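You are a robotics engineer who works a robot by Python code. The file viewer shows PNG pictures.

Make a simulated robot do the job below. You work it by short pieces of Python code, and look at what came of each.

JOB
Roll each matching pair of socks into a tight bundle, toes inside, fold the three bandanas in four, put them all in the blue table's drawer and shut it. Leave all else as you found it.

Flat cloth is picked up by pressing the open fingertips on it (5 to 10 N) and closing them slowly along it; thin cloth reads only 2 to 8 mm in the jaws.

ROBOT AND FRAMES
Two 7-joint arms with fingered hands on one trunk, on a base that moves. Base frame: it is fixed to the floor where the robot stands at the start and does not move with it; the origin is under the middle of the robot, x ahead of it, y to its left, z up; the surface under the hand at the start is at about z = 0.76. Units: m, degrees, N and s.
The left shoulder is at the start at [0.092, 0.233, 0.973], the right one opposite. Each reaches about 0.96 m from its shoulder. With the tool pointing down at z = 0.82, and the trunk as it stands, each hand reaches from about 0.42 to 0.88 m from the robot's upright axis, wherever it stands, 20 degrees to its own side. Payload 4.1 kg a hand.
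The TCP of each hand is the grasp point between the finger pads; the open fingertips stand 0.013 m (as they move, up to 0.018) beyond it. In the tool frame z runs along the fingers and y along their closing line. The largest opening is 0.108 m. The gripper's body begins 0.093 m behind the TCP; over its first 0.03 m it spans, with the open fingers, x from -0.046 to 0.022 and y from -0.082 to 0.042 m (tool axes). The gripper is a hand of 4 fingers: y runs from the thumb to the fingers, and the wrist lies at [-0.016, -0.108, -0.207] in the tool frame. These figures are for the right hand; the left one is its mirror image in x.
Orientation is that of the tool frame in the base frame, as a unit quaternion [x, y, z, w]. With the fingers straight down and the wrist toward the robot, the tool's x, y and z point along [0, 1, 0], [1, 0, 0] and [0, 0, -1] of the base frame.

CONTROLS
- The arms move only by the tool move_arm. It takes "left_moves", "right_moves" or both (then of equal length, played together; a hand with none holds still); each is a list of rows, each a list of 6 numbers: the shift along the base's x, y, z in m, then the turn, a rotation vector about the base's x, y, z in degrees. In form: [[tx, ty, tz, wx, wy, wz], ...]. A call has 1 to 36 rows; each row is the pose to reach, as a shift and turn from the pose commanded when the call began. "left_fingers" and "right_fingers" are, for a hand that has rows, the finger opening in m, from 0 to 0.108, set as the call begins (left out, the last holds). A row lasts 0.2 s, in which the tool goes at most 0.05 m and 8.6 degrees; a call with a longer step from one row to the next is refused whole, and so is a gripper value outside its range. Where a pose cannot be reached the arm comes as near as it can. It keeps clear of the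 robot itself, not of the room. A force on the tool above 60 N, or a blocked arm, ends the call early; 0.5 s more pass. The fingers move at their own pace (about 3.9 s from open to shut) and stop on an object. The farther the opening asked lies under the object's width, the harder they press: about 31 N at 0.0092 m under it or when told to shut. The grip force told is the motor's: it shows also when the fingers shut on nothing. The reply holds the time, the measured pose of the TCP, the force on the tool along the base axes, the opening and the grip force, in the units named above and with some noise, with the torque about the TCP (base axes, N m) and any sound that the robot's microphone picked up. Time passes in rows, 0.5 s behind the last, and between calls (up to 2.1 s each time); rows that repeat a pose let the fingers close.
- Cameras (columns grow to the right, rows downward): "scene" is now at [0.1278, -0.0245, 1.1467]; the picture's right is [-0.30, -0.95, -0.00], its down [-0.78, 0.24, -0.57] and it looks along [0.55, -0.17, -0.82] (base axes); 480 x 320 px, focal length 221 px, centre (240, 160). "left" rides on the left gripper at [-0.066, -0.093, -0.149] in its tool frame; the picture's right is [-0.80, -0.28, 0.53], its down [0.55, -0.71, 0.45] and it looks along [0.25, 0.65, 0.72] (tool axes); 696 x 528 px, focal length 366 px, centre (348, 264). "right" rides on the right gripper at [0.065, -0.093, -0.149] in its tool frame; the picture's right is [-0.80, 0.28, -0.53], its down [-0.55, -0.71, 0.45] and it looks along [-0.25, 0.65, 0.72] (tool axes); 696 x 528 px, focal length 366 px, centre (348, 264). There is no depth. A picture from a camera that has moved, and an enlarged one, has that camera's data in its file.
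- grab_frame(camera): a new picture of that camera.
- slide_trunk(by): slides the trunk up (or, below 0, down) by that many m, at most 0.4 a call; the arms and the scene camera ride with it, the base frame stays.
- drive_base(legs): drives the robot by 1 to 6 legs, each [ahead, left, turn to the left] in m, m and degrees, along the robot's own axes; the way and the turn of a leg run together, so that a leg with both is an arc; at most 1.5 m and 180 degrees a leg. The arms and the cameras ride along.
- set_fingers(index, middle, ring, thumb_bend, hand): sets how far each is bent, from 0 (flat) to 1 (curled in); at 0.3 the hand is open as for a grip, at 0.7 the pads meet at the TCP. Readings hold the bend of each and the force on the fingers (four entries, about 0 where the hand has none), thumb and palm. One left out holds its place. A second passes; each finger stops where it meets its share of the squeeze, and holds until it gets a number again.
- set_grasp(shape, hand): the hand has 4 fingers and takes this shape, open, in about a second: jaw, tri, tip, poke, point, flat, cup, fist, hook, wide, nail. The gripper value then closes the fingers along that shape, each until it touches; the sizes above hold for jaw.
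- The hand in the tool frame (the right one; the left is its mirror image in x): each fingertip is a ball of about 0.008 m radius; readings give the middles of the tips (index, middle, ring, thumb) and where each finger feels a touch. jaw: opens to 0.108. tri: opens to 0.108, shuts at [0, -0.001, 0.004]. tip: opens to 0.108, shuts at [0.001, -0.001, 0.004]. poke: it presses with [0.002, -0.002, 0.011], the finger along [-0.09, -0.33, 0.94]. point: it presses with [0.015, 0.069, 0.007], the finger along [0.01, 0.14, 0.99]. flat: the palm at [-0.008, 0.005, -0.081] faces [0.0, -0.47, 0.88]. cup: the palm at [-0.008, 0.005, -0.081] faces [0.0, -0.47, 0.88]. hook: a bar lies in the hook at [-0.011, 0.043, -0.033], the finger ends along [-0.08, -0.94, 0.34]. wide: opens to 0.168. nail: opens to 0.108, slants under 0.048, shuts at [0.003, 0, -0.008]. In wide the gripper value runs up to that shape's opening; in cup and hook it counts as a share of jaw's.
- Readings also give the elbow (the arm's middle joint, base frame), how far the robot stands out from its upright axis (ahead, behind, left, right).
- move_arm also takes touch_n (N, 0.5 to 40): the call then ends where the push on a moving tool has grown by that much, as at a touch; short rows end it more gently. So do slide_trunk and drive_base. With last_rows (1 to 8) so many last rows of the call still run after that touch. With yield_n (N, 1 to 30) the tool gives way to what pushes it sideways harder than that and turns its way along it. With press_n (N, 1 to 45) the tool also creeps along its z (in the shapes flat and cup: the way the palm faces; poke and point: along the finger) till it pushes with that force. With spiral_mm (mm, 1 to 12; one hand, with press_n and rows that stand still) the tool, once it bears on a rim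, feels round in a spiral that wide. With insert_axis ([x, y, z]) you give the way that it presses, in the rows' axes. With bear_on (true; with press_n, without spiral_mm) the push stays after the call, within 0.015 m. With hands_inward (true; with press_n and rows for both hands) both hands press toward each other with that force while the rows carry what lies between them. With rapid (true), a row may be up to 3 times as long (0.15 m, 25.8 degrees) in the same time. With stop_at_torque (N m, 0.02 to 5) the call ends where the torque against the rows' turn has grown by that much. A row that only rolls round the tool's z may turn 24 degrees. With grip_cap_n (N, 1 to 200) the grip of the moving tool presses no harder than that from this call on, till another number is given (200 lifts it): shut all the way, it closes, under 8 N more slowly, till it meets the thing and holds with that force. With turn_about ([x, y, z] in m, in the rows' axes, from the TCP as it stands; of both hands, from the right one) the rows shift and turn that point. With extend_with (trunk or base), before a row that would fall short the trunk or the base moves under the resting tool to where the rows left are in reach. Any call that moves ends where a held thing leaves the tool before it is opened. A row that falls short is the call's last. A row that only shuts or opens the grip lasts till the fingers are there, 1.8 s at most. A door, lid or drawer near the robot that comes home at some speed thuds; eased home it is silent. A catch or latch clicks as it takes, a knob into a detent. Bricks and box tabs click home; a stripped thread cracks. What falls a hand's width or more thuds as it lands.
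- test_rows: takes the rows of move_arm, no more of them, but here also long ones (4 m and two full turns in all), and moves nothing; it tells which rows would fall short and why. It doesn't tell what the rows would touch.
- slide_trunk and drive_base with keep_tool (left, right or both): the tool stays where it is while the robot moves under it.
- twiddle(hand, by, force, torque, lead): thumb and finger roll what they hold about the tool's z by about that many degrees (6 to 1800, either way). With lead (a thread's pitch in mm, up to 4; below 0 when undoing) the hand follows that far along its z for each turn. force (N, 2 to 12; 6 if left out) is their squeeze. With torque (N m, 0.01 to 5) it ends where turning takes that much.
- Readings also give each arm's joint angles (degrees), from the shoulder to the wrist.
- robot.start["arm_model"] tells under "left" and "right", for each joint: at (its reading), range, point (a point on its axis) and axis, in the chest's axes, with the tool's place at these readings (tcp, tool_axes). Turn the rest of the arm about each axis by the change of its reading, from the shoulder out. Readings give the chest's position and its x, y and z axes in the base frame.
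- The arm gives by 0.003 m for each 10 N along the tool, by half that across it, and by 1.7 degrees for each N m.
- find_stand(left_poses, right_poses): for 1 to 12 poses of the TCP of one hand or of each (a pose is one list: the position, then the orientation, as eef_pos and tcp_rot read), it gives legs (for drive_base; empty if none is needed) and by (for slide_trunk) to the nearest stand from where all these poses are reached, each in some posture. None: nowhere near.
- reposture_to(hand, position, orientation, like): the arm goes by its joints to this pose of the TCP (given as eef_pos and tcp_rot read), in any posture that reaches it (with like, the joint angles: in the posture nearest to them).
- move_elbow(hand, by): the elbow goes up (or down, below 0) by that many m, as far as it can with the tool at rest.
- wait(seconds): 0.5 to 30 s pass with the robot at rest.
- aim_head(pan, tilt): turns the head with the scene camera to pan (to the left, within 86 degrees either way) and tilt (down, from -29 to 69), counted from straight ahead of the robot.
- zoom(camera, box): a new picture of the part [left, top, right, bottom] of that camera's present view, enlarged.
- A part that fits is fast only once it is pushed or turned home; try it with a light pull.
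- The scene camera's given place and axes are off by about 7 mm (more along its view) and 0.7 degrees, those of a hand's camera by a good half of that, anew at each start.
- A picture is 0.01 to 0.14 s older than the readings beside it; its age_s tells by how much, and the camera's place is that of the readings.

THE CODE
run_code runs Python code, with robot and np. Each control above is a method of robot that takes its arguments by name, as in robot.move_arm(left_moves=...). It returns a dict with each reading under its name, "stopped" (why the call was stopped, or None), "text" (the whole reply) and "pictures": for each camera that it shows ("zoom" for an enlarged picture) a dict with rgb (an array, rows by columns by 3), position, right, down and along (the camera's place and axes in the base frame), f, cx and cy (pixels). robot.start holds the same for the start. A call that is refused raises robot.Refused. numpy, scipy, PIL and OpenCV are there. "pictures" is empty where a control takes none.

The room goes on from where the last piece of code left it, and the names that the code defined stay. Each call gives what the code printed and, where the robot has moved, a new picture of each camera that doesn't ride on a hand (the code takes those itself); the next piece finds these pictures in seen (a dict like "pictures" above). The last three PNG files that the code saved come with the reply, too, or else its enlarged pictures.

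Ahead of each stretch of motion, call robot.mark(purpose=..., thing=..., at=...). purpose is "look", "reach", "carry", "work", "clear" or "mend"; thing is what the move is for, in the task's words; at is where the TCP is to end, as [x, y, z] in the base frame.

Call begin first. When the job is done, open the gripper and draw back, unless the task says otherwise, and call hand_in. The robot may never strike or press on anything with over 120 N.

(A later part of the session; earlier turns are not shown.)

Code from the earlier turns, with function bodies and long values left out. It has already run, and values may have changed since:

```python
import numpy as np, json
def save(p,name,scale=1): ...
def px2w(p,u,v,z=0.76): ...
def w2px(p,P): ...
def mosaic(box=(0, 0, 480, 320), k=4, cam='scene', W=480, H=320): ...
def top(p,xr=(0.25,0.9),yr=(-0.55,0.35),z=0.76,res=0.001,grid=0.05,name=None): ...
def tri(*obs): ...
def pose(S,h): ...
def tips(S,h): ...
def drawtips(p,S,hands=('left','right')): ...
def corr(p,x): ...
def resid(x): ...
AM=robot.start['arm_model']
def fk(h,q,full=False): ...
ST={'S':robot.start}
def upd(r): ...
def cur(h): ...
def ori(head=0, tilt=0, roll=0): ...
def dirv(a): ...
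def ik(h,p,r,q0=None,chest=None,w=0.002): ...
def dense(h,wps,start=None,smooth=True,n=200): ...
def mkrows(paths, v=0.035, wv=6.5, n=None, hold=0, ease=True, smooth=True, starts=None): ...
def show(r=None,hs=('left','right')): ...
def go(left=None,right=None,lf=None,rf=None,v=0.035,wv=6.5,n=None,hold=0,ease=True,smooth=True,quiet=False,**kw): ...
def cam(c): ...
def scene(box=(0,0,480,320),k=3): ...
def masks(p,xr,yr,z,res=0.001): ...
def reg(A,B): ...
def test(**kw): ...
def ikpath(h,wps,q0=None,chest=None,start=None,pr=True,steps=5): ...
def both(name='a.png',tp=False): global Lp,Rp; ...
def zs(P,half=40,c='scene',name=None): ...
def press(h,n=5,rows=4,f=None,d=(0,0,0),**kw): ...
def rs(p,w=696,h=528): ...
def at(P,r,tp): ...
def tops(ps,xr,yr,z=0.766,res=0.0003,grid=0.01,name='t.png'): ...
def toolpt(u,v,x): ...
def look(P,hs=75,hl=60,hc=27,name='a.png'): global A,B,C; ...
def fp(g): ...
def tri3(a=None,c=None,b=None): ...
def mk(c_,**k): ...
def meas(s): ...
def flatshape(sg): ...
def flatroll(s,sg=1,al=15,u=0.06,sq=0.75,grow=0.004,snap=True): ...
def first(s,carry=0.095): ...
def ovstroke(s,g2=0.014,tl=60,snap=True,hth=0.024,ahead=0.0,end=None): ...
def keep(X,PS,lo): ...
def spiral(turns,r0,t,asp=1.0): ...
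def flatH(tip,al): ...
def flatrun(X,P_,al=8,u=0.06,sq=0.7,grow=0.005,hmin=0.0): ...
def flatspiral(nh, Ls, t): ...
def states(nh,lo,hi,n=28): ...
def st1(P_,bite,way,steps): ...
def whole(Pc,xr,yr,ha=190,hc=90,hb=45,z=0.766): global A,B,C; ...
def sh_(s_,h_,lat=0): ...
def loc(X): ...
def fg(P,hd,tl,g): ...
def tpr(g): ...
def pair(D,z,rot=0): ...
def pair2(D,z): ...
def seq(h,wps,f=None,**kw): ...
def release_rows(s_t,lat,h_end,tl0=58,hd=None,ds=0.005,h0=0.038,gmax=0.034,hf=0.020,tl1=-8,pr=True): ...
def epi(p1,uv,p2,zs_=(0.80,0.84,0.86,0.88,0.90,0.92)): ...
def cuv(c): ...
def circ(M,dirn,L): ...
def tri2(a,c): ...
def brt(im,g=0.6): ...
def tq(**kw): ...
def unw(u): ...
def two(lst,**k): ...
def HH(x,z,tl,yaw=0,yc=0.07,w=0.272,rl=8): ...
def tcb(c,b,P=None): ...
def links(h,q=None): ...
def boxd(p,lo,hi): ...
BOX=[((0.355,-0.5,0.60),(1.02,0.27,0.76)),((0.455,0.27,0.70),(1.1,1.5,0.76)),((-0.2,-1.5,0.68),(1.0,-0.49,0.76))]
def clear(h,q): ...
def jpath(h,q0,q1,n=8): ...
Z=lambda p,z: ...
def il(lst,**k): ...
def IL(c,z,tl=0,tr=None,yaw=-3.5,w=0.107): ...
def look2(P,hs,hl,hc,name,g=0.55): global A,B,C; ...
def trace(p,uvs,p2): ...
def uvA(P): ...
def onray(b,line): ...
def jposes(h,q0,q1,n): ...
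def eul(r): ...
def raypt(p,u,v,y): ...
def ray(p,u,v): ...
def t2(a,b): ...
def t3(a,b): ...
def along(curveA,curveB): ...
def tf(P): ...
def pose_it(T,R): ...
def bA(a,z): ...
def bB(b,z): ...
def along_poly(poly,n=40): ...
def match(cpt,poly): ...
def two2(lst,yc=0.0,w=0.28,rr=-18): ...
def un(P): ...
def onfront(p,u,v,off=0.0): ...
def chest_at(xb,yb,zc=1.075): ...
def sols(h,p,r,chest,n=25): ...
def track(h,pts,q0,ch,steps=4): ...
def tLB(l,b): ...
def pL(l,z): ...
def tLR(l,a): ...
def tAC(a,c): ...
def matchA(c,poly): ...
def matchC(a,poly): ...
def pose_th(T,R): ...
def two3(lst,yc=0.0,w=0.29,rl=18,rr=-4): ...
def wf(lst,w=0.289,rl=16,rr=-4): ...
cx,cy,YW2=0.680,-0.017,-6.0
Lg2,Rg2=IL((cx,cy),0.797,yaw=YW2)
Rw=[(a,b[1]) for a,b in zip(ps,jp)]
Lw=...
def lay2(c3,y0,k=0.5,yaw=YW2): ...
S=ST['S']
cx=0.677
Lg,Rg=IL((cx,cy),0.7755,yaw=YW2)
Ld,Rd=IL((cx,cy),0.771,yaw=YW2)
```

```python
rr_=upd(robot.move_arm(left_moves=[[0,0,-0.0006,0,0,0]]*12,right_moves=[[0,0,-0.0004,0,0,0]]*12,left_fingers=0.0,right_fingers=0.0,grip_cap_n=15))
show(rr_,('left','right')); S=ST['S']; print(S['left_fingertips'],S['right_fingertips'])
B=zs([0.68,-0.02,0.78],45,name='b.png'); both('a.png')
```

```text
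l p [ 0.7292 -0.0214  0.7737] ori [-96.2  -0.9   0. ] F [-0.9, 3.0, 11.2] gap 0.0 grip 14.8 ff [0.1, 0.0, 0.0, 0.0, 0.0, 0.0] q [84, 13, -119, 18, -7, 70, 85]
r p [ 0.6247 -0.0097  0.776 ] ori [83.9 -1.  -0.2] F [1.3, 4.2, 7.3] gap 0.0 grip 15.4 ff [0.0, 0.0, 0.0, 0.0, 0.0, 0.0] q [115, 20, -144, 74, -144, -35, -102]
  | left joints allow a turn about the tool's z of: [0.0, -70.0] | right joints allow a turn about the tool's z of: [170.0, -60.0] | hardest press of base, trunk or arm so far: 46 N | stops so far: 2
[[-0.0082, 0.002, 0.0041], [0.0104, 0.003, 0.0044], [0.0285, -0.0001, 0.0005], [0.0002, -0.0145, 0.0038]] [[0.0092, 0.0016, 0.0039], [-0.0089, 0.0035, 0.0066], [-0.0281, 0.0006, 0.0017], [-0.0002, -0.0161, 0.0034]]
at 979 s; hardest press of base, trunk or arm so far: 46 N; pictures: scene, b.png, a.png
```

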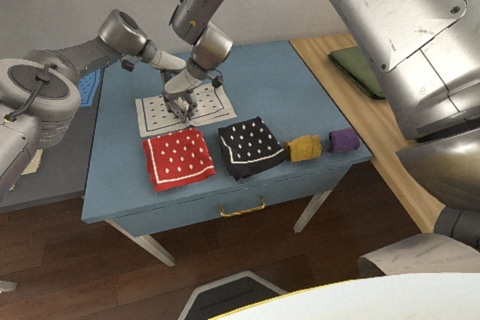

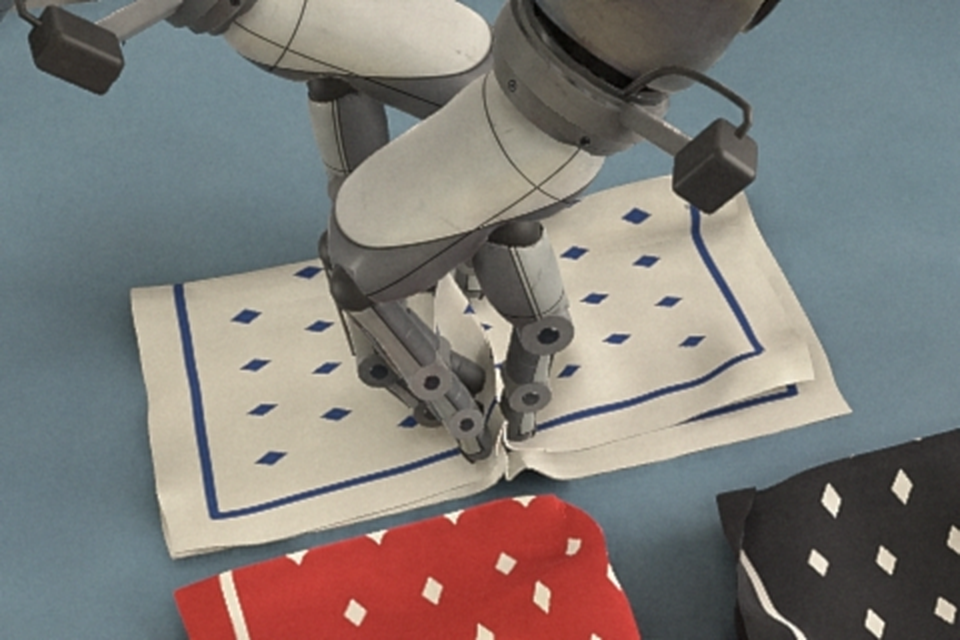

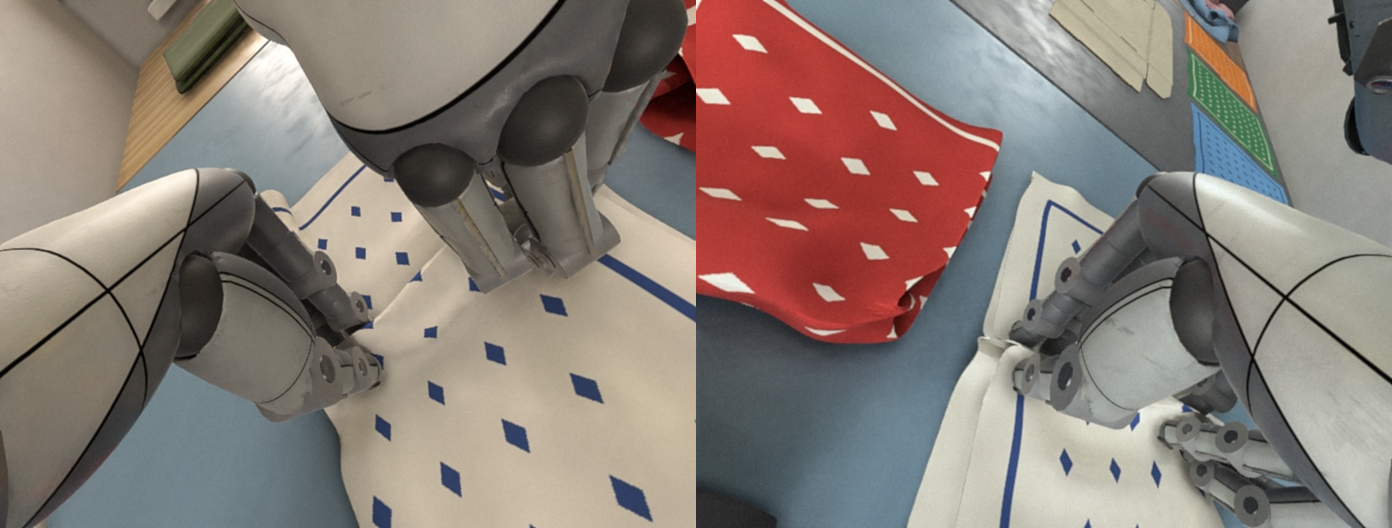

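```python
import inspect
S=ST['S']
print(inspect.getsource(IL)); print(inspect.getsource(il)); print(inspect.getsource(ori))
robot.mark(purpose="work",thing="white bandana",at=[cx,cy,0.925])
P_=il([((cx,cy),0.80,0),((cx,cy),0.925,0)],yaw=YW2,w=0.108)
print(type(P_), tq(**P_) if isinstance(P_,dict) else P_)
```

```text
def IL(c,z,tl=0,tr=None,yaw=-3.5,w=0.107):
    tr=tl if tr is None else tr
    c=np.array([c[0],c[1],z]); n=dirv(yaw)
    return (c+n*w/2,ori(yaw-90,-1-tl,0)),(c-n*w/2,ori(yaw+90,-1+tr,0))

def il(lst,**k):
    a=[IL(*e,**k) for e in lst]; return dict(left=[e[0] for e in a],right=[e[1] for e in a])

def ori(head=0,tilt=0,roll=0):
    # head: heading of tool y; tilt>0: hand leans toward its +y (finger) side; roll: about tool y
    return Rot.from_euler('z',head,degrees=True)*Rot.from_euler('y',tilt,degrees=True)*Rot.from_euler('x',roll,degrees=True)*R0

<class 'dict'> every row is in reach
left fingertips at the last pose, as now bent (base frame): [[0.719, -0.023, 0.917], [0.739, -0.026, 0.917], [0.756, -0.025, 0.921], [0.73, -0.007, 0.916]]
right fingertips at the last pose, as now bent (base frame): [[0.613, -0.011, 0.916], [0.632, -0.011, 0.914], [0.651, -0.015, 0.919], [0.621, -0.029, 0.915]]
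at 979 s; hardest press of base, trunk or arm so far: 46 N; pictures: scene
```

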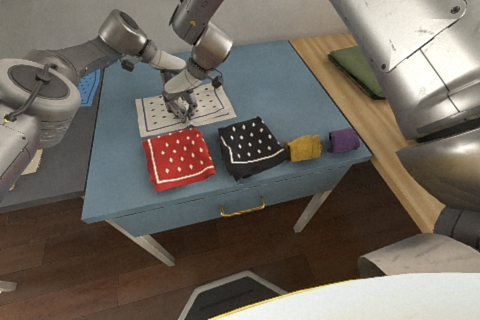

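```python
r=go(**P_,v=0.028)
both('a.png')
zs((0.67,-0.02,0.85),55,name='b.png')
```

```text
l p [ 0.7292 -0.0228  0.9196] ori [-96.2  -0.9  -0.2] F [-2.7, 1.0, 0.4] gap 0.0 grip 14.8 ff [0.1, 0.0, 0.0, 0.1, 0.0, 0.0] q [97, 22, -114, 29, -11, 73, 94]
r p [ 0.623  -0.0132  0.9203] ori [84.2 -1.   0.1] F [2.0, 2.8, -0.9] gap 0.0 grip 15.0 ff [0.0, 0.0, 0.0, 0.0, 0.1, 0.1] q [130, 24, -147, 78, -146, -44, -92]
  | left joints allow a turn about the tool's z of: [0.0, -70.0] | right joints allow a turn about the tool's z of: [40.0, -70.0] | hardest press of base, trunk or arm so far: 46 N | stops so far: 2
at 982 s; hardest press of base, trunk or arm so far: 46 N; pictures: scene, a.png, b.png
```

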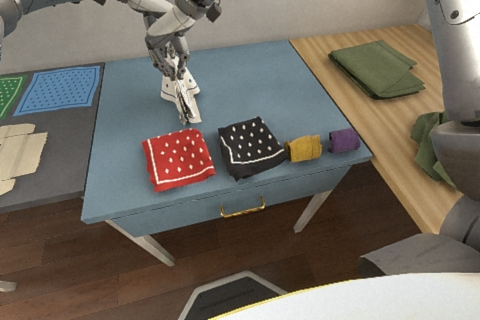

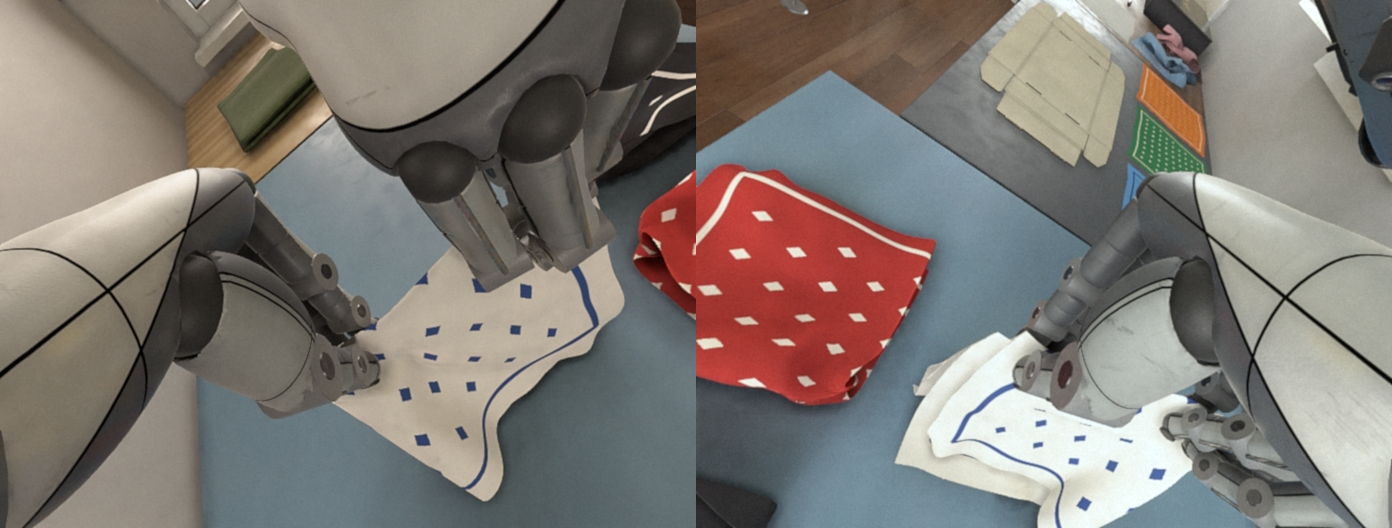

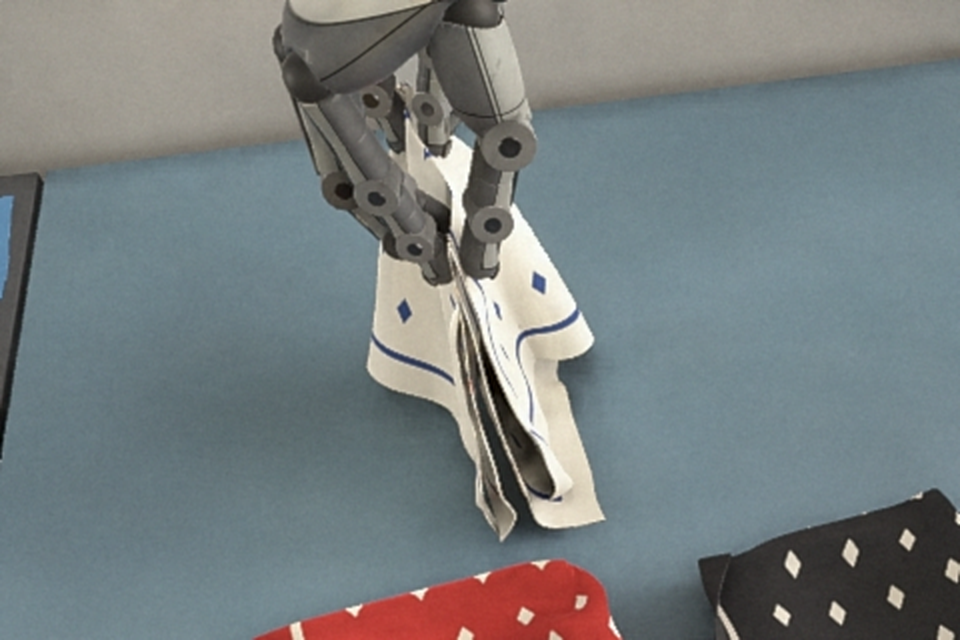

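```python
c3,y0,k=0.68,0.12,0.4
P1=il([(((cx+c3)/2,(cy+y0)/2),0.936,0,0,-3),((c3,y0),0.932,0,0,0)],w=0.108)
print(tq(**P1)[:60])
robot.mark(purpose="work",thing="white bandana",at=[c3,y0,0.932])
r=go(**P1,v=0.028)
both('a.png')
zs((0.67,0.12,0.85),55,name='b.png')
```

```text
every row is in reach
left fingertips at the last pose, as n
l p [0.7334 0.1208 0.9326] ori [-89.8  -1.   -0. ] F [-3.3, -1.3, 0.2] gap 0.0 grip 15.0 ff [0.0, 0.1, 0.0, 0.0, 0.0, 0.0] q [97, 40, -114, 44, -13, 70, 92]
r p [0.6267 0.1209 0.9317] ori [89.8 -1.   0.2] F [2.0, 2.0, -0.9] gap 0.0 grip 15.2 ff [0.0, 0.0, 0.0, 0.0, 0.0, 0.0] q [129, 12, -139, 63, -152, -48, -80]
  | left joints allow a turn about the tool's z of: [10.0, -70.0] | right joints allow a turn about the tool's z of: [10.0, -40.0] | hardest press of base, trunk or arm so far: 46 N | stops so far: 2
at 985 s; hardest press of base, trunk or arm so far: 46 N; pictures: scene, a.png, b.png
```

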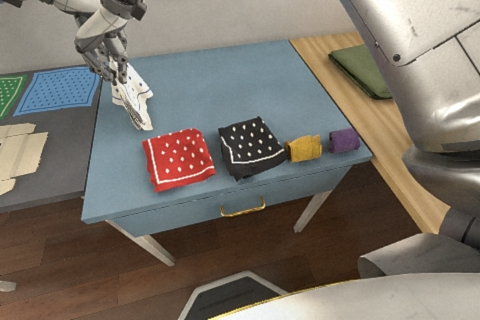

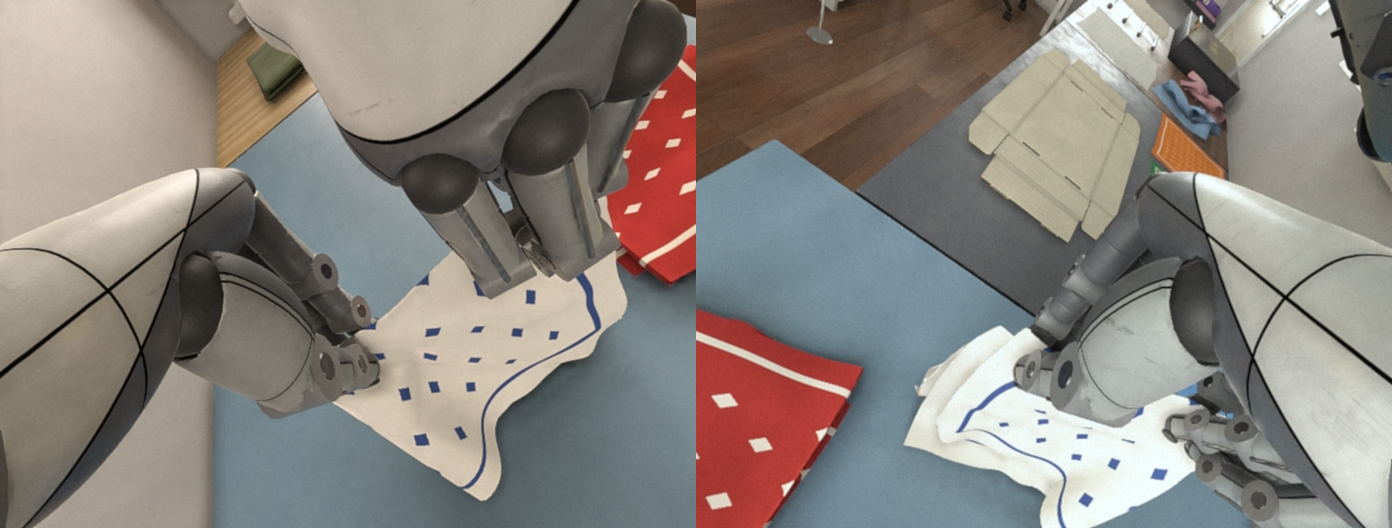

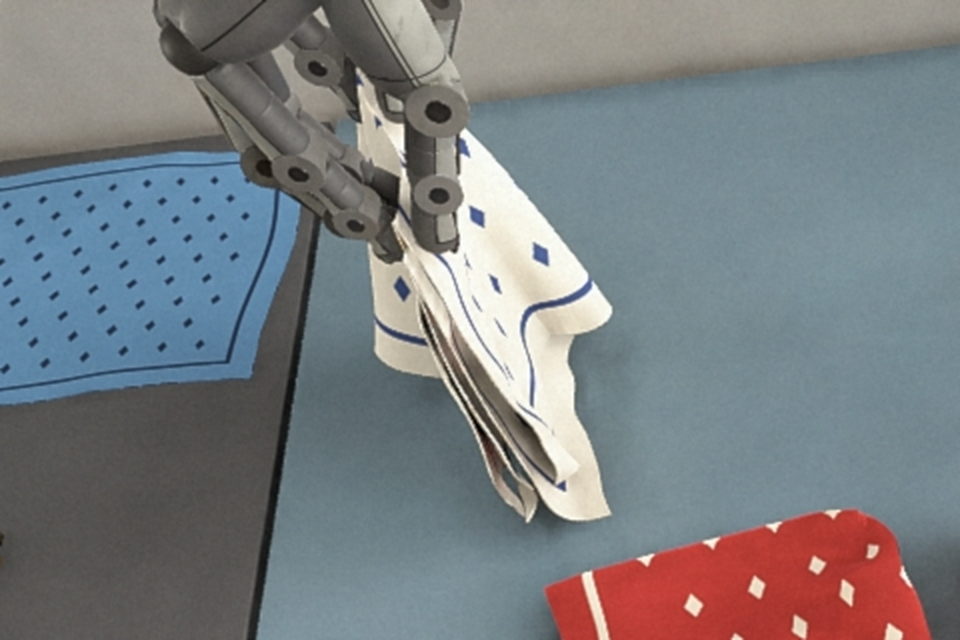

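```python
LAY=[((c3,y0-0.012),0.916,-4*k,-4),((c3,y0-0.048),0.892,-10*k,-10),((c3,y0-0.098),0.857,-18*k,-18),((c3,y0-0.142),0.817,-26*k,-26),((c3,y0-0.170),0.787,-30*k,-30)]
P1=il(LAY[:3],yaw=0,w=0.109)
print(tq(**P1)[:60])
robot.mark(purpose="work",thing="white bandana",at=[c3,y0-0.17,0.787])
r=go(**P1,v=0.02)
both('a.png')
zs((0.67,0.06,0.80),55,name='b.png')
```

```text
every row is in reach
left fingertips at the last pose, as n
l p [0.7338 0.0203 0.8566] ori [-90.1   6.    0.1] F [-5.5, 0.3, 0.7] gap 0.0 grip 14.9 ff [0.0, 0.1, 0.0, 0.0, 0.0, 0.0] q [95, 25, -118, 37, -16, 64, 98]
r p [0.6254 0.0212 0.8581] ori [ 90.4 -19.   -0.2] F [4.8, 4.6, 0.0] gap 0.0 grip 15.5 ff [0.0, 0.1, 0.0, 0.0, 0.1, 0.1] q [112, 32, -130, 74, -147, -43, -108]
  | left joints allow a turn about the tool's z of: [10.0, -60.0] | right joints allow a turn about the tool's z of: [220.0, -90.0] | hardest press of base, trunk or arm so far: 46 N | stops so far: 2
at 988 s; hardest press of base, trunk or arm so far: 46 N; pictures: scene, a.png, b.png
```

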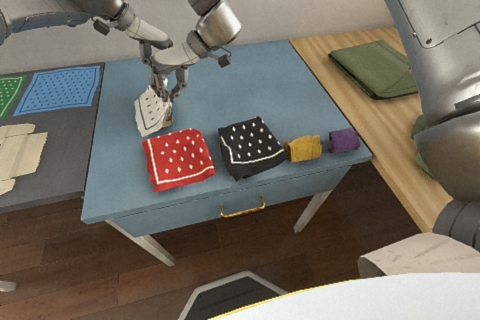

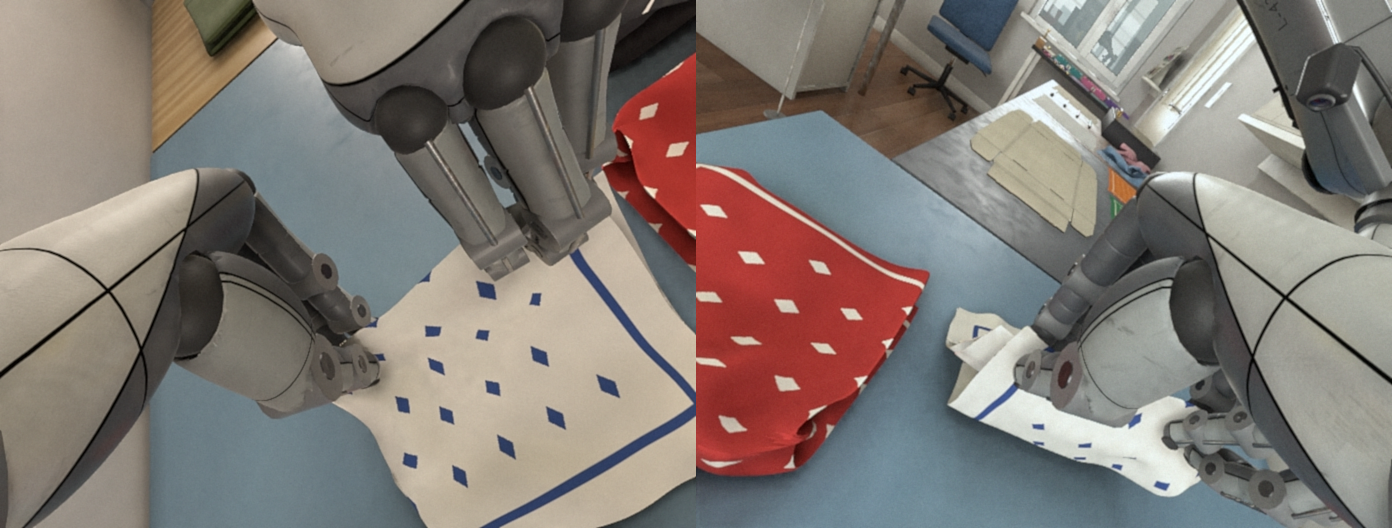

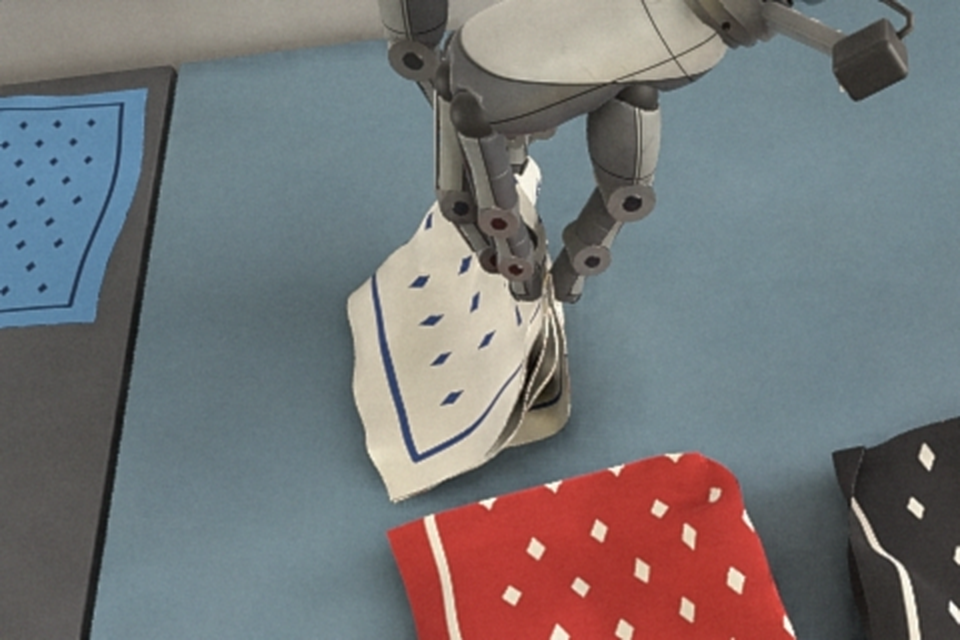

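```python
P1=il(LAY[3:],yaw=0,w=0.109)
print(tq(**P1)[:60])
r=go(**P1,v=0.02)
both('a.png')
zs((0.67,0.02,0.78),55,name='b.png')
```

```text
left hand would fall short: row 2 (row 2: joint 3 at its end
l p [ 0.7353 -0.0451  0.793 ] ori [-90.1  10.7  -0.2] F [-8.6, -1.1, -0.2] gap 0.0 grip 15.1 ff [0.0, 0.0, 0.1, 0.0, 0.0, 0.1] q [91, 6, -147, 13, 11, 70, 96]
r p [ 0.6269 -0.0498  0.7878] ori [ 90.2 -30.9  -0.3] F [8.7, 5.5, 3.3] gap 0.0 grip 14.7 ff [0.0, 0.0, 0.0, 0.0, 0.0, 0.1] q [95, 41, -123, 70, -147, -52, -121]
  | left hand out of reach, approached as far as the arm can: row 7 (row 7: joint 3 at its end (1 is at the shoulder); short by 0.011 m and 0.0 degrees) | left joints allow a turn about the tool's z of: [0.0, 0.0] | right joints allow a turn about the tool's z of: [360.0, -80.0] | hardest press of base, trunk or arm so far: 46 N | stops so far: 2
at 990 s; hardest press of base, trunk or arm so far: 46 N; pictures: scene, a.png, b.png
```

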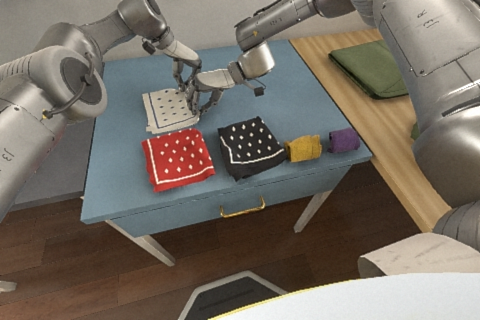

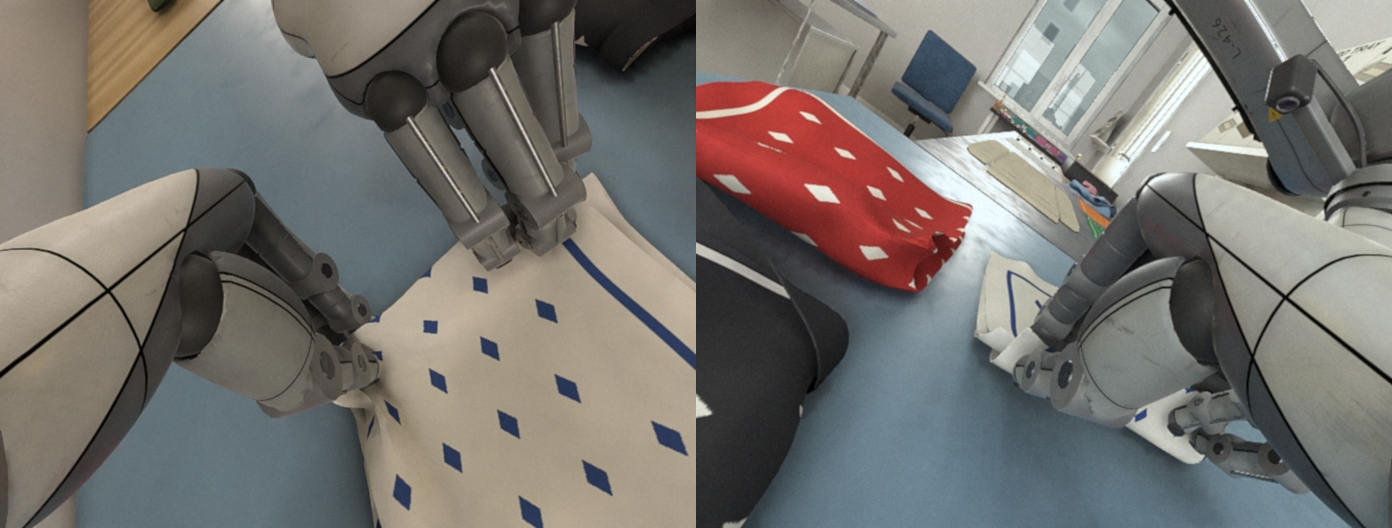

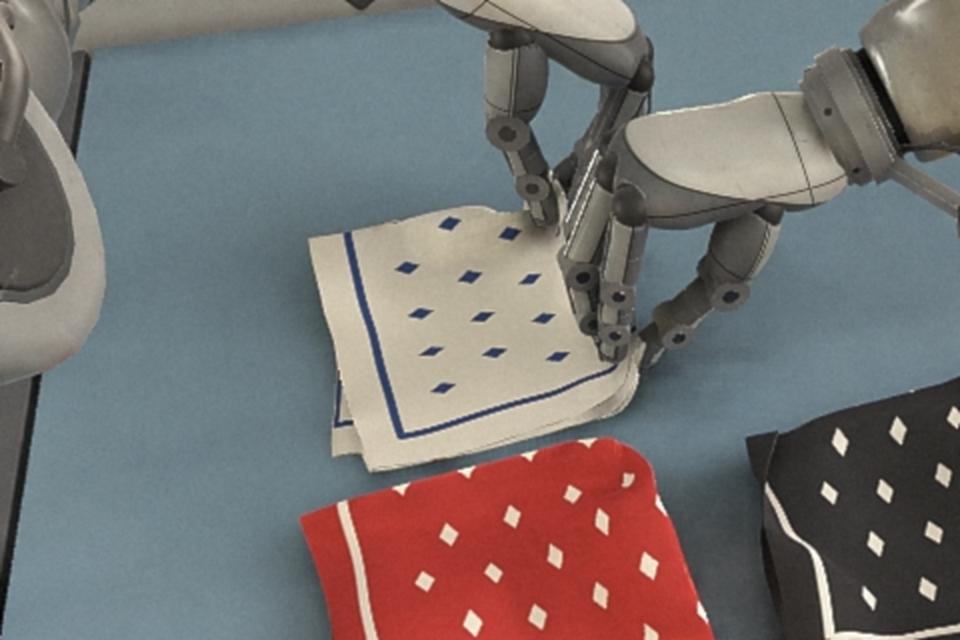

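```python
yl=y0-0.170
pl,rl=cur('left'); pr_,rr=cur('right')
print(pl,pr_)
for dyl in (-0.005,-0.012,-0.02):
  L=[(np.array([0.734,-0.046+dyl,0.812]),ori(-90,8,0)),(np.array([0.730,-0.046+dyl,0.865]),ori(-90,5,0))]
  R=[(np.array([0.6255,yl-0.022,0.808]),ori(90,-30,0)),(np.array([0.620,yl-0.03,0.86]),ori(90,-25,0))]
  print(dyl,tq(left=L,right=R)[:200])
```

```text
[ 0.7353 -0.0451  0.793 ] [ 0.6269 -0.0498  0.7878]
-0.005 every row is in reach
left fingertips at the last pose, as now bent (base frame): [[0.717, -0.048, 0.864], [0.738, -0.049, 0.863], [0.756, -0.048, 0.868], [0.728, -0.033, 0.865]]
right fingertips at t
-0.012 every row is in reach
left fingertips at the last pose, as now bent (base frame): [[0.717, -0.055, 0.864], [0.738, -0.056, 0.863], [0.756, -0.055, 0.868], [0.728, -0.04, 0.865]]
right fingertips at th
-0.02 every row is in reach
left fingertips at the last pose, as now bent (base frame): [[0.717, -0.063, 0.864], [0.738, -0.064, 0.863], [0.756, -0.063, 0.868], [0.728, -0.048, 0.865]]
right fingertips at t
at 990 s; hardest press of base, trunk or arm so far: 46 N; pictures: scene
```

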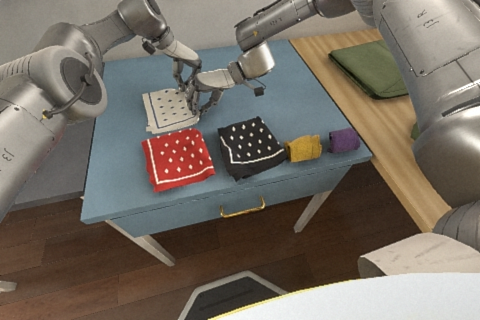

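```python
robot.mark(purpose="clear",thing="white bandana",at=[0.62,yl-0.03,0.86])
r=robot.move_arm(left_moves=[[0,0,0,0,0,0]]*4,right_moves=[[0,0,0,0,0,0]]*4,left_fingers=0.022,right_fingers=0.022); upd(r); show(r)
dyl=-0.016
L=[(np.array([0.734,-0.046+dyl,0.812]),ori(-90,8,0)),(np.array([0.730,-0.046+dyl-0.004,0.865]),ori(-90,5,0))]
R=[(np.array([0.6255,yl-0.022,0.808]),ori(90,-30,0)),(np.array([0.620,yl-0.03,0.86]),ori(90,-25,0))]
r=go(left=L,right=R,v=0.02)
both('a.png')
zs((0.67,0.02,0.78),55,name='b.png')
```

```text
l p [ 0.7347 -0.0465  0.7928] ori [-90.1  10.7  -0.1] F [0.4, 1.7, 0.8] gap 0.0237 grip 0.1 ff [0.0, 0.1, 0.0, 0.0, 0.1, 0.0] q [91, 7, -144, 15, 8, 69, 96]
r p [ 0.6274 -0.0499  0.7889] ori [ 90.3 -31.1  -0.3] F [0.0, 2.9, 0.3] gap 0.023 grip 0.0 ff [0.0, 0.0, 0.0, 0.0, 0.1, 0.0] q [95, 41, -123, 69, -147, -52, -121]
  | left joints allow a turn about the tool's z of: [0.0, 0.0] | right joints allow a turn about the tool's z of: [360.0, -80.0] | hardest press of base, trunk or arm so far: 46 N | stops so far: 2
l p [ 0.7287 -0.0602  0.8683] ori [-89.8   5.    0.4] F [0.3, 1.0, 0.7] gap 0.0235 grip 0.0 ff [0.1, 0.0, 0.0, 0.0, 0.1, 0.1] q [95, 16, -112, 27, -20, 66, 104]
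r p [ 0.6169 -0.0789  0.8567] ori [ 89.4 -25.1   0.3] F [-0.1, 1.0, -0.1] gap 0.023 grip 0.0 ff [0.0, 0.0, 0.0, 0.0, 0.2, 0.0] q [107, 46, -129, 78, -149, -50, -114]
  | left joints allow a turn about the tool's z of: [0.0, -50.0] | right joints allow a turn about the tool's z of: [360.0, -80.0] | hardest press of base, trunk or arm so far: 46 N | stops so far: 2
at 995 s; hardest press of base, trunk or arm so far: 46 N; pictures: scene, a.png, b.png
```

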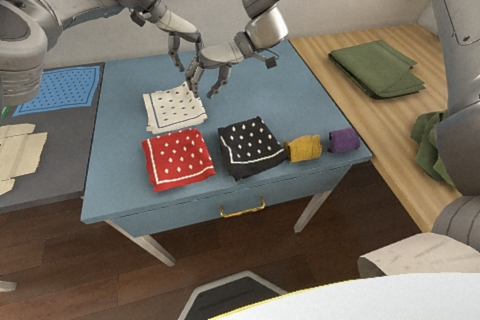

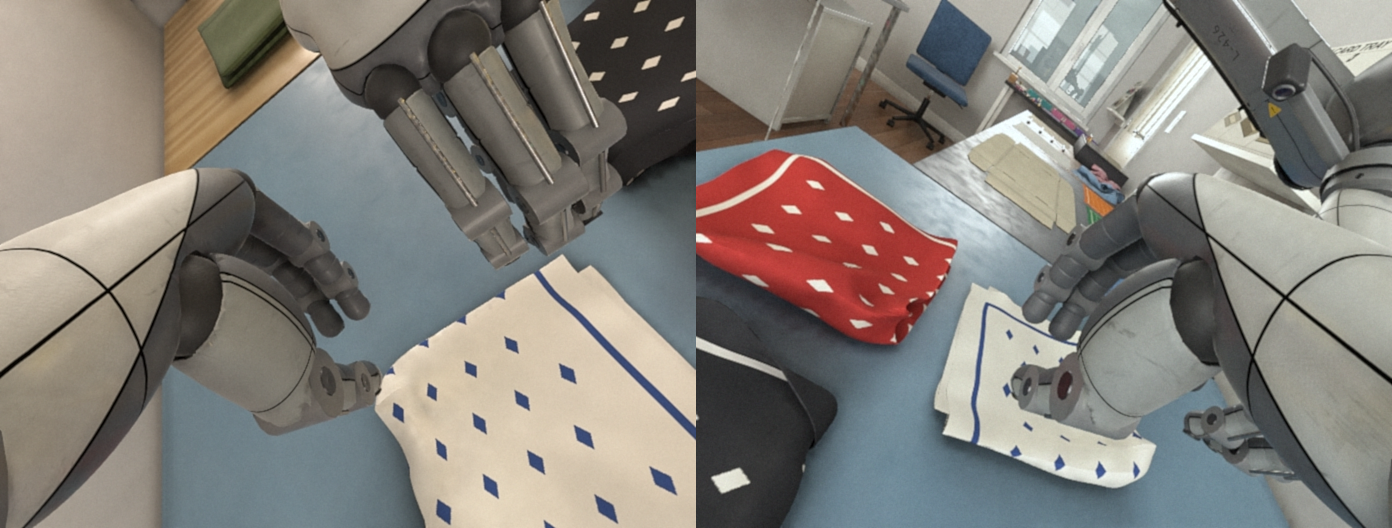

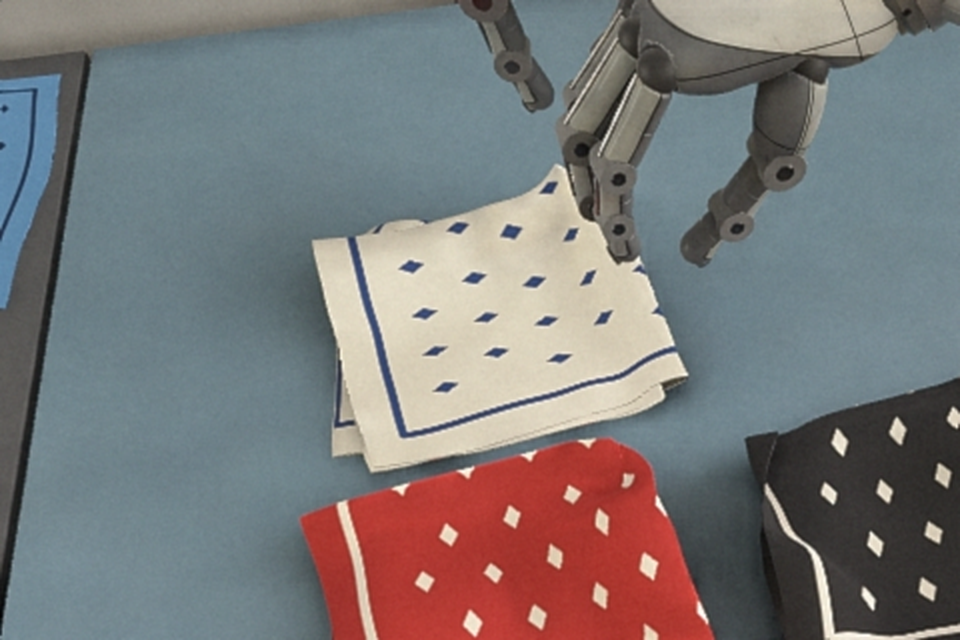

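```python
print(BOX)
HB=np.array([0.3235,-0.11,0.659]); nrm=dirv(-2.5)
def marg(h,q):
    rg=np.array(AM[h]['range']); return float(np.min(np.minimum(q-rg[:,0],rg[:,1]-q)))
res=[]
for yb in (0.0,0.08):
  for xb in (-0.36,-0.44):
    for zc in (0.95,1.075):
      for tilt in (-20,-30,-45):
        ch=chest_at(xb,yb,zc); r_=ori(-2.5,tilt,0)
        q=np.array([100,55,-110,90,-100,45,-100.]); ms=[];es=[];qs=[];els=[]
        for d in (0,0.07,0.14,0.21,0.28):
            q,e,ea=ik('right',HB-nrm*d,r_,q,ch); ms.append(marg('right',q)); es.append(e+ea/100); qs.append(np.round(q).astype(int)); els.append(np.round(fk('right',q,True)[2][3]+ch[0],2))
        print(yb,xb,zc,tilt,'err %.3f'%max(es),'marg %.0f'%min(ms),qs[0],qs[-1],els[0],els[-1])
```

```text
[((0.355, -0.5, 0.6), (1.02, 0.27, 0.76)), ((0.455, 0.27, 0.7), (1.1, 1.5, 0.76)), ((-0.2, -1.5, 0.68), (1.0, -0.49, 0.76))]
0.0 -0.36 0.95 -20 err 0.004 marg 2 [  93   45 -104  106 -151   66  -69] [ 134  -21 -135  142 -134   78   26] [ 0.09 -0.37  1.03] [-0.05  0.07  1.09]
0.0 -0.36 0.95 -30 err 0.000 marg 2 [  97   39 -114  110 -162   75  -53] [ 110   -4 -129  142 -136  113    5] [ 0.1  -0.33  1.04] [ 0.07 -0.05  1.03]
0.0 -0.36 0.95 -45 err 0.044 marg 2 [ 108   15 -141  109 -162   88  -18] [ 113  -21 -138  134 -124  113   21] [ 0.11 -0.17  1.06] [0.01 0.04 0.99]
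0.0 -0.36 1.075 -20 err 0.000 marg 2 [  85   34 -113   96 -162   64  -57] [  83   16 -124  133 -162  112  -28] [ 0.11 -0.32  1.08] [ 0.11 -0.22  1.02]
0.0 -0.36 1.075 -30 err 0.000 marg 2 [  97   15 -140   96 -162   71  -24] [  92  -10 -142  125 -144  113    4] [ 0.12 -0.19  1.11] [ 0.07 -0.05  1.03]
0.0 -0.36 1.075 -45 err 0.088 marg 2 [  93    6 -145   92 -162   89  -16] [  95  -21 -145  117 -132  113   10] [ 0.11 -0.14  1.07] [0.03 0.01 1.02]
0.0 -0.44 0.95 -20 err 0.000 marg 5 [  93   41 -104   89 -147   54  -76] [  90   39 -103  139 -154  101  -52] [ 0.02 -0.35  1.02] [ 0.02 -0.34  1.  ]
0.0 -0.44 0.95 -30 err 0.000 marg 2 [  91   40 -105   95 -162   64  -66] [  93   29 -113  139 -161  112  -41] [ 0.02 -0.35  1.01] [ 0.04 -0.28  1.  ]
0.0 -0.44 0.95 -45 err 0.000 marg 2 [ 107   14 -144   94 -162   75  -19] [ 111  -10 -142  130 -138  113    9] [ 0.03 -0.16  1.05] [-0.03 -0.02  1.01]
0.0 -0.44 1.075 -20 err 0.000 marg 2 [  81   33 -105   79 -159   53  -70] [  88   22 -124  125 -162   97  -33] [ 0.03 -0.32  1.05] [ 0.04 -0.25  1.07]
0.0 -0.44 1.075 -30 err 0.000 marg 2 [  94   16 -137   80 -162   58  -31] [  92    7 -136  122 -158  106  -15] [ 0.04 -0.2   1.1 ] [ 0.03 -0.15  1.06]
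0.0 -0.44 1.075 -45 err 0.041 marg 2 [  92    7 -145   77 -162   75  -21] [  92   -8 -145  113 -148  113   -2] [ 0.03 -0.15  1.06] [-0.01 -0.06  1.03]
0.08 -0.36 0.95 -20 err 0.083 marg 2 [  89   56 -102  110 -155   61  -74] [ 120  -15 -145  142 -137   88   23] [ 0.05 -0.36  1.02] [0.02 0.1  1.05]
0.08 -0.36 0.95 -30 err 0.060 marg 2 [ 114   27 -145  112 -162   66  -22] [ 107  -12 -145  142 -135  110   21] [ 0.09 -0.16  1.12] [0.05 0.07 0.99]
0.08 -0.36 0.95 -45 err 0.091 marg 2 [ 108   20 -145  111 -162   88  -16] [ 110  -21 -145  140 -123  113   29] [ 0.11 -0.12  1.07] [0.02 0.11 0.98]
0.08 -0.36 1.075 -20 err 0.025 marg 2 [ 101   23 -145   98 -162   56  -23] [  89    9 -144  136 -162  108   -6] [ 0.12 -0.15  1.15] [ 0.11 -0.09  1.05]
0.08 -0.36 1.075 -30 err 0.057 marg 2 [  98   18 -145   98 -162   70  -21] [  89    4 -145  132 -157  113   -2] [ 0.12 -0.13  1.13] [ 0.1  -0.06  1.03]
0.08 -0.36 1.075 -45 err 0.174 marg 2 [  93   12 -145   95 -162   89  -17] [  93  -10 -145  124 -138  113    8] [ 0.12 -0.11  1.08] [0.07 0.03 1.04]
0.08 -0.44 0.95 -20 err 0.002 marg 2 [  89   51 -103   92 -150   49  -80] [ 118   16 -145  142 -157   85   -4] [-0.01 -0.33  1.02] [ 0.   -0.08  1.12]
0.08 -0.44 0.95 -30 err 0.017 marg 2 [ 111   27 -145   96 -162   53  -26] [ 111   12 -145  142 -157  103   -1] [ 0.02 -0.16  1.1 ] [ 0.02 -0.06  1.07]
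0.08 -0.44 0.95 -45 err 0.069 marg 2 [ 107   20 -145   96 -162   74  -21] [ 108    3 -145  136 -148  113    5] [ 0.03 -0.13  1.06] [ 0.01 -0.01  1.03]
0.08 -0.44 1.075 -20 err 0.022 marg 2 [  88   35 -123   82 -162   45  -53] [  97   14 -145  128 -162   92   -9] [ 0.03 -0.25  1.1 ] [ 0.04 -0.11  1.11]
0.08 -0.44 1.075 -30 err 0.051 marg 2 [  96   19 -145   82 -162   56  -25] [  92   10 -145  126 -162  106   -8] [ 0.04 -0.14  1.11] [ 0.03 -0.09  1.07]
0.08 -0.44 1.075 -45 err 0.100 marg 2 [  92   13 -145   80 -162   74  -22] [  89    8 -145  120 -162  113   -9] [ 0.04 -0.11  1.07] [ 0.03 -0.08  1.04]
at 995 s; hardest press of base, trunk or arm so far: 46 N; pictures: none, as the robot has not moved
```

```python
def scan(h,cands,q0,ds=(0,0.07,0.14,0.21,0.28)):
    out=[]
    for (xb,yb,zc,hd,tilt,roll) in cands:
        ch=chest_at(xb,yb,zc); r_=ori(hd,tilt,roll)
        q=np.array(q0,float); ms=[];es=[];qs=[];els=[]
        for d in ds:
            q,e,ea=ik(h,HB-nrm*d,r_,q,ch); ms.append(marg(h,q)); es.append(e+ea/100); qs.append(np.round(q).astype(int)); els.append(np.round(fk(h,q,True)[2][3]+ch[0],2))
        out.append((max(es),min(ms),(xb,yb,zc,hd,tilt,roll),qs[0],qs[-1],els[0],els[-1]))
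    out=[o for o in out if o[0]<0.002]; out.sort(key=lambda o:-o[1])
    for o in out[:14]: print('marg %.0f'%o[1],*o[2:])
import itertools
print('right b')
scan('right',itertools.product((-0.38,-0.45),(-0.05,-0.12),(0.95,1.075),(-2.5,8),(-30,-40),(-15,0,15)),[95,45,-105,90,-140,55,-80])
print('left b J6>0')
scan('left',itertools.product((-0.38,-0.45),(-0.05,-0.12),(0.95,1.075),(-2.5,-13),(-30,-40),(-15,0,15)),[95,45,-105,90,-140,55,-80])
```

```text
right b
marg 2 (-0.45, -0.12, 0.95, 8, -30, -15) [  95   21 -106   79 -153   68  -78] [  97   12 -104  121 -149  113  -56] [ 0.03 -0.34  1.  ] [ 0.02 -0.28  0.99]
marg 2 (-0.45, -0.12, 0.95, -2.5, -30, 0) [  92   24 -102   82 -156   66  -69] [  92   16 -101  124 -154  113  -48] [ 0.03 -0.37  0.99] [ 0.03 -0.31  0.97]
marg 2 (-0.45, -0.05, 0.95, -2.5, -30, 0) [  91   34 -103   89 -159   65  -68] [  90   26 -104  134 -159  113  -48] [ 0.02 -0.36  1.  ] [ 0.03 -0.31  0.98]
marg 2 (-0.45, -0.05, 1.075, -2.5, -30, -15) [  83   16 -110   68 -159   71  -71] [  84    9 -117  110 -153  113  -44] [ 0.02 -0.27  1.03] [ 0.02 -0.22  1.02]
marg 2 (-0.45, -0.12, 0.95, 8, -40, 0) [ 109    9 -138   86 -162   62  -27] [ 113   -3 -126  125 -149  106  -15] [ 0.01 -0.25  1.05] [-0.03 -0.16  1.05]
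marg 2 (-0.45, -0.12, 1.075, 8, -30, -15) [  84   12 -111   66 -162   64  -72] [  84    5 -114  108 -160  110  -54] [ 0.02 -0.3   1.03] [ 0.01 -0.27  1.01]
marg 2 (-0.38, -0.05, 1.075, -2.5, -30, 0) [  92   17 -128   89 -162   71  -38] [  91   -4 -131  121 -149  113  -12] [ 0.1  -0.26  1.09] [ 0.06 -0.13  1.04]
marg 2 (-0.38, -0.12, 0.95, -2.5, -30, 15) [ 109   20 -128  100 -162   63  -24] [ 105    3 -116  135 -151  113  -11] [ 0.08 -0.31  1.08] [ 0.07 -0.21  1.02]
marg 2 (-0.38, -0.12, 0.95, -2.5, -40, 15) [ 113    4 -142   99 -162   74   -5] [ 117  -17 -127  129 -138  113   12] [ 0.06 -0.21  1.07] [-0.01 -0.09  1.02]
marg 2 (-0.38, -0.12, 1.075, 8, -30, 0) [  98    6 -136   85 -162   63  -29] [  95   -9 -129  118 -153  108  -18] [ 0.09 -0.25  1.1 ] [ 0.05 -0.17  1.05]
marg 2 (-0.45, -0.05, 1.075, -2.5, -30, 0) [  89   18 -124   75 -162   59  -45] [  89    9 -126  118 -160  106  -27] [ 0.03 -0.27  1.07] [ 0.02 -0.21  1.05]
marg 2 (-0.45, -0.05, 1.075, -2.5, -40, 0) [  92    7 -140   73 -162   68  -27] [  91   -4 -136  112 -154  113  -14] [ 0.02 -0.2   1.06] [-0.   -0.14  1.04]
marg 2 (-0.45, -0.05, 1.075, 8, -30, -15) [  88   17 -120   73 -162   63  -62] [  87    9 -122  116 -160  109  -44] [ 0.03 -0.26  1.06] [ 0.02 -0.22  1.04]
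marg 2 (-0.45, -0.12, 0.95, -2.5, -30, 15) [ 105   21 -125   86 -162   52  -31] [ 108   11 -119  129 -156  100  -16] [ 0.02 -0.32  1.05] [ 0.01 -0.25  1.05]
left b J6>0
marg 6 (-0.45, -0.05, 0.95, -2.5, -30, 0) [  93   20 -101   77 -156   63  -71] [  94   15 -101  123 -156  109  -51] [0.03 0.17 0.98] [0.03 0.13 0.98]
marg 6 (-0.45, -0.05, 0.95, -13, -30, 15) [  96   16 -105   75 -153   64  -81] [  98   10 -104  120 -151  109  -58] [0.03 0.14 0.99] [0.02 0.1  1.  ]
marg 4 (-0.45, -0.05, 1.075, -2.5, -30, 15) [  83    2 -107   53 -157   67  -77] [  84    0 -112  101 -154  111  -53] [0.   0.08 1.01] [0.   0.07 1.01]
marg 3 (-0.45, -0.12, 0.95, -13, -30, 15) [  95   25 -106   84 -158   64  -78] [  94   20 -106  130 -157  112  -59] [0.03 0.13 1.  ] [0.03 0.1  0.99]
marg 2 (-0.45, -0.05, 0.95, -2.5, -30, 15) [  96   11 -105   68 -147   72  -80] [  99    6 -103  113 -141  113  -53] [0.02 0.11 0.98] [0.01 0.07 1.  ]
marg 2 (-0.45, -0.12, 1.075, -2.5, -30, 15) [  83   12 -109   65 -160   68  -73] [  82    9 -114  111 -159  113  -51] [0.02 0.07 1.02] [0.02 0.05 1.01]
marg 2 (-0.45, -0.05, 1.075, -2.5, -40, 15) [  83   -2 -116   52 -162   72  -65] [  90  -10 -123   96 -147  113  -38] [-0.01  0.06  1.  ] [-0.03 -0.    1.02]
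marg 2 (-0.45, -0.12, 1.075, -13, -30, 15) [  89   12 -121   70 -162   60  -63] [  89    6 -124  115 -160  106  -44] [0.02 0.07 1.06] [0.02 0.03 1.05]
marg 2 (-0.45, -0.12, 1.075, -2.5, -40, 0) [  93    2 -141   70 -162   65  -27] [  94   -8 -138  111 -155  110  -13] [ 0.01 -0.    1.06] [-0.01 -0.06  1.04]
marg 2 (-0.38, -0.05, 0.95, -2.5, -30, -15) [ 110   15 -127   96 -162   59  -24] [ 109    1 -117  133 -152  108  -12] [0.08 0.11 1.07] [0.06 0.02 1.04]
marg 2 (-0.38, -0.05, 0.95, -2.5, -40, -15) [ 115   -1 -143   95 -162   69   -3] [ 117  -16 -126  128 -144  112    6] [0.05 0.01 1.07] [-0.01 -0.08  1.03]
marg 2 (-0.38, -0.05, 1.075, -2.5, -30, 0) [  88   10 -115   79 -162   69  -52] [  87   -4 -119  114 -156  113  -32] [0.09 0.12 1.05] [0.06 0.04 1.02]
marg 2 (-0.38, -0.05, 1.075, -2.5, -40, 0) [  92    0 -129   77 -162   76  -36] [  96  -21 -132  107 -142  113  -11] [0.08 0.06 1.05] [ 0.   -0.06  1.03]
marg 2 (-0.38, -0.05, 1.075, -13, -30, 0) [ 100    1 -136   81 -162   59  -30] [  98  -12 -129  117 -154  104  -19] [0.08 0.05 1.1 ] [ 0.04 -0.02  1.06]
at 995 s; hardest press of base, trunk or arm so far: 46 N; pictures: none, as the robot has not moved
```

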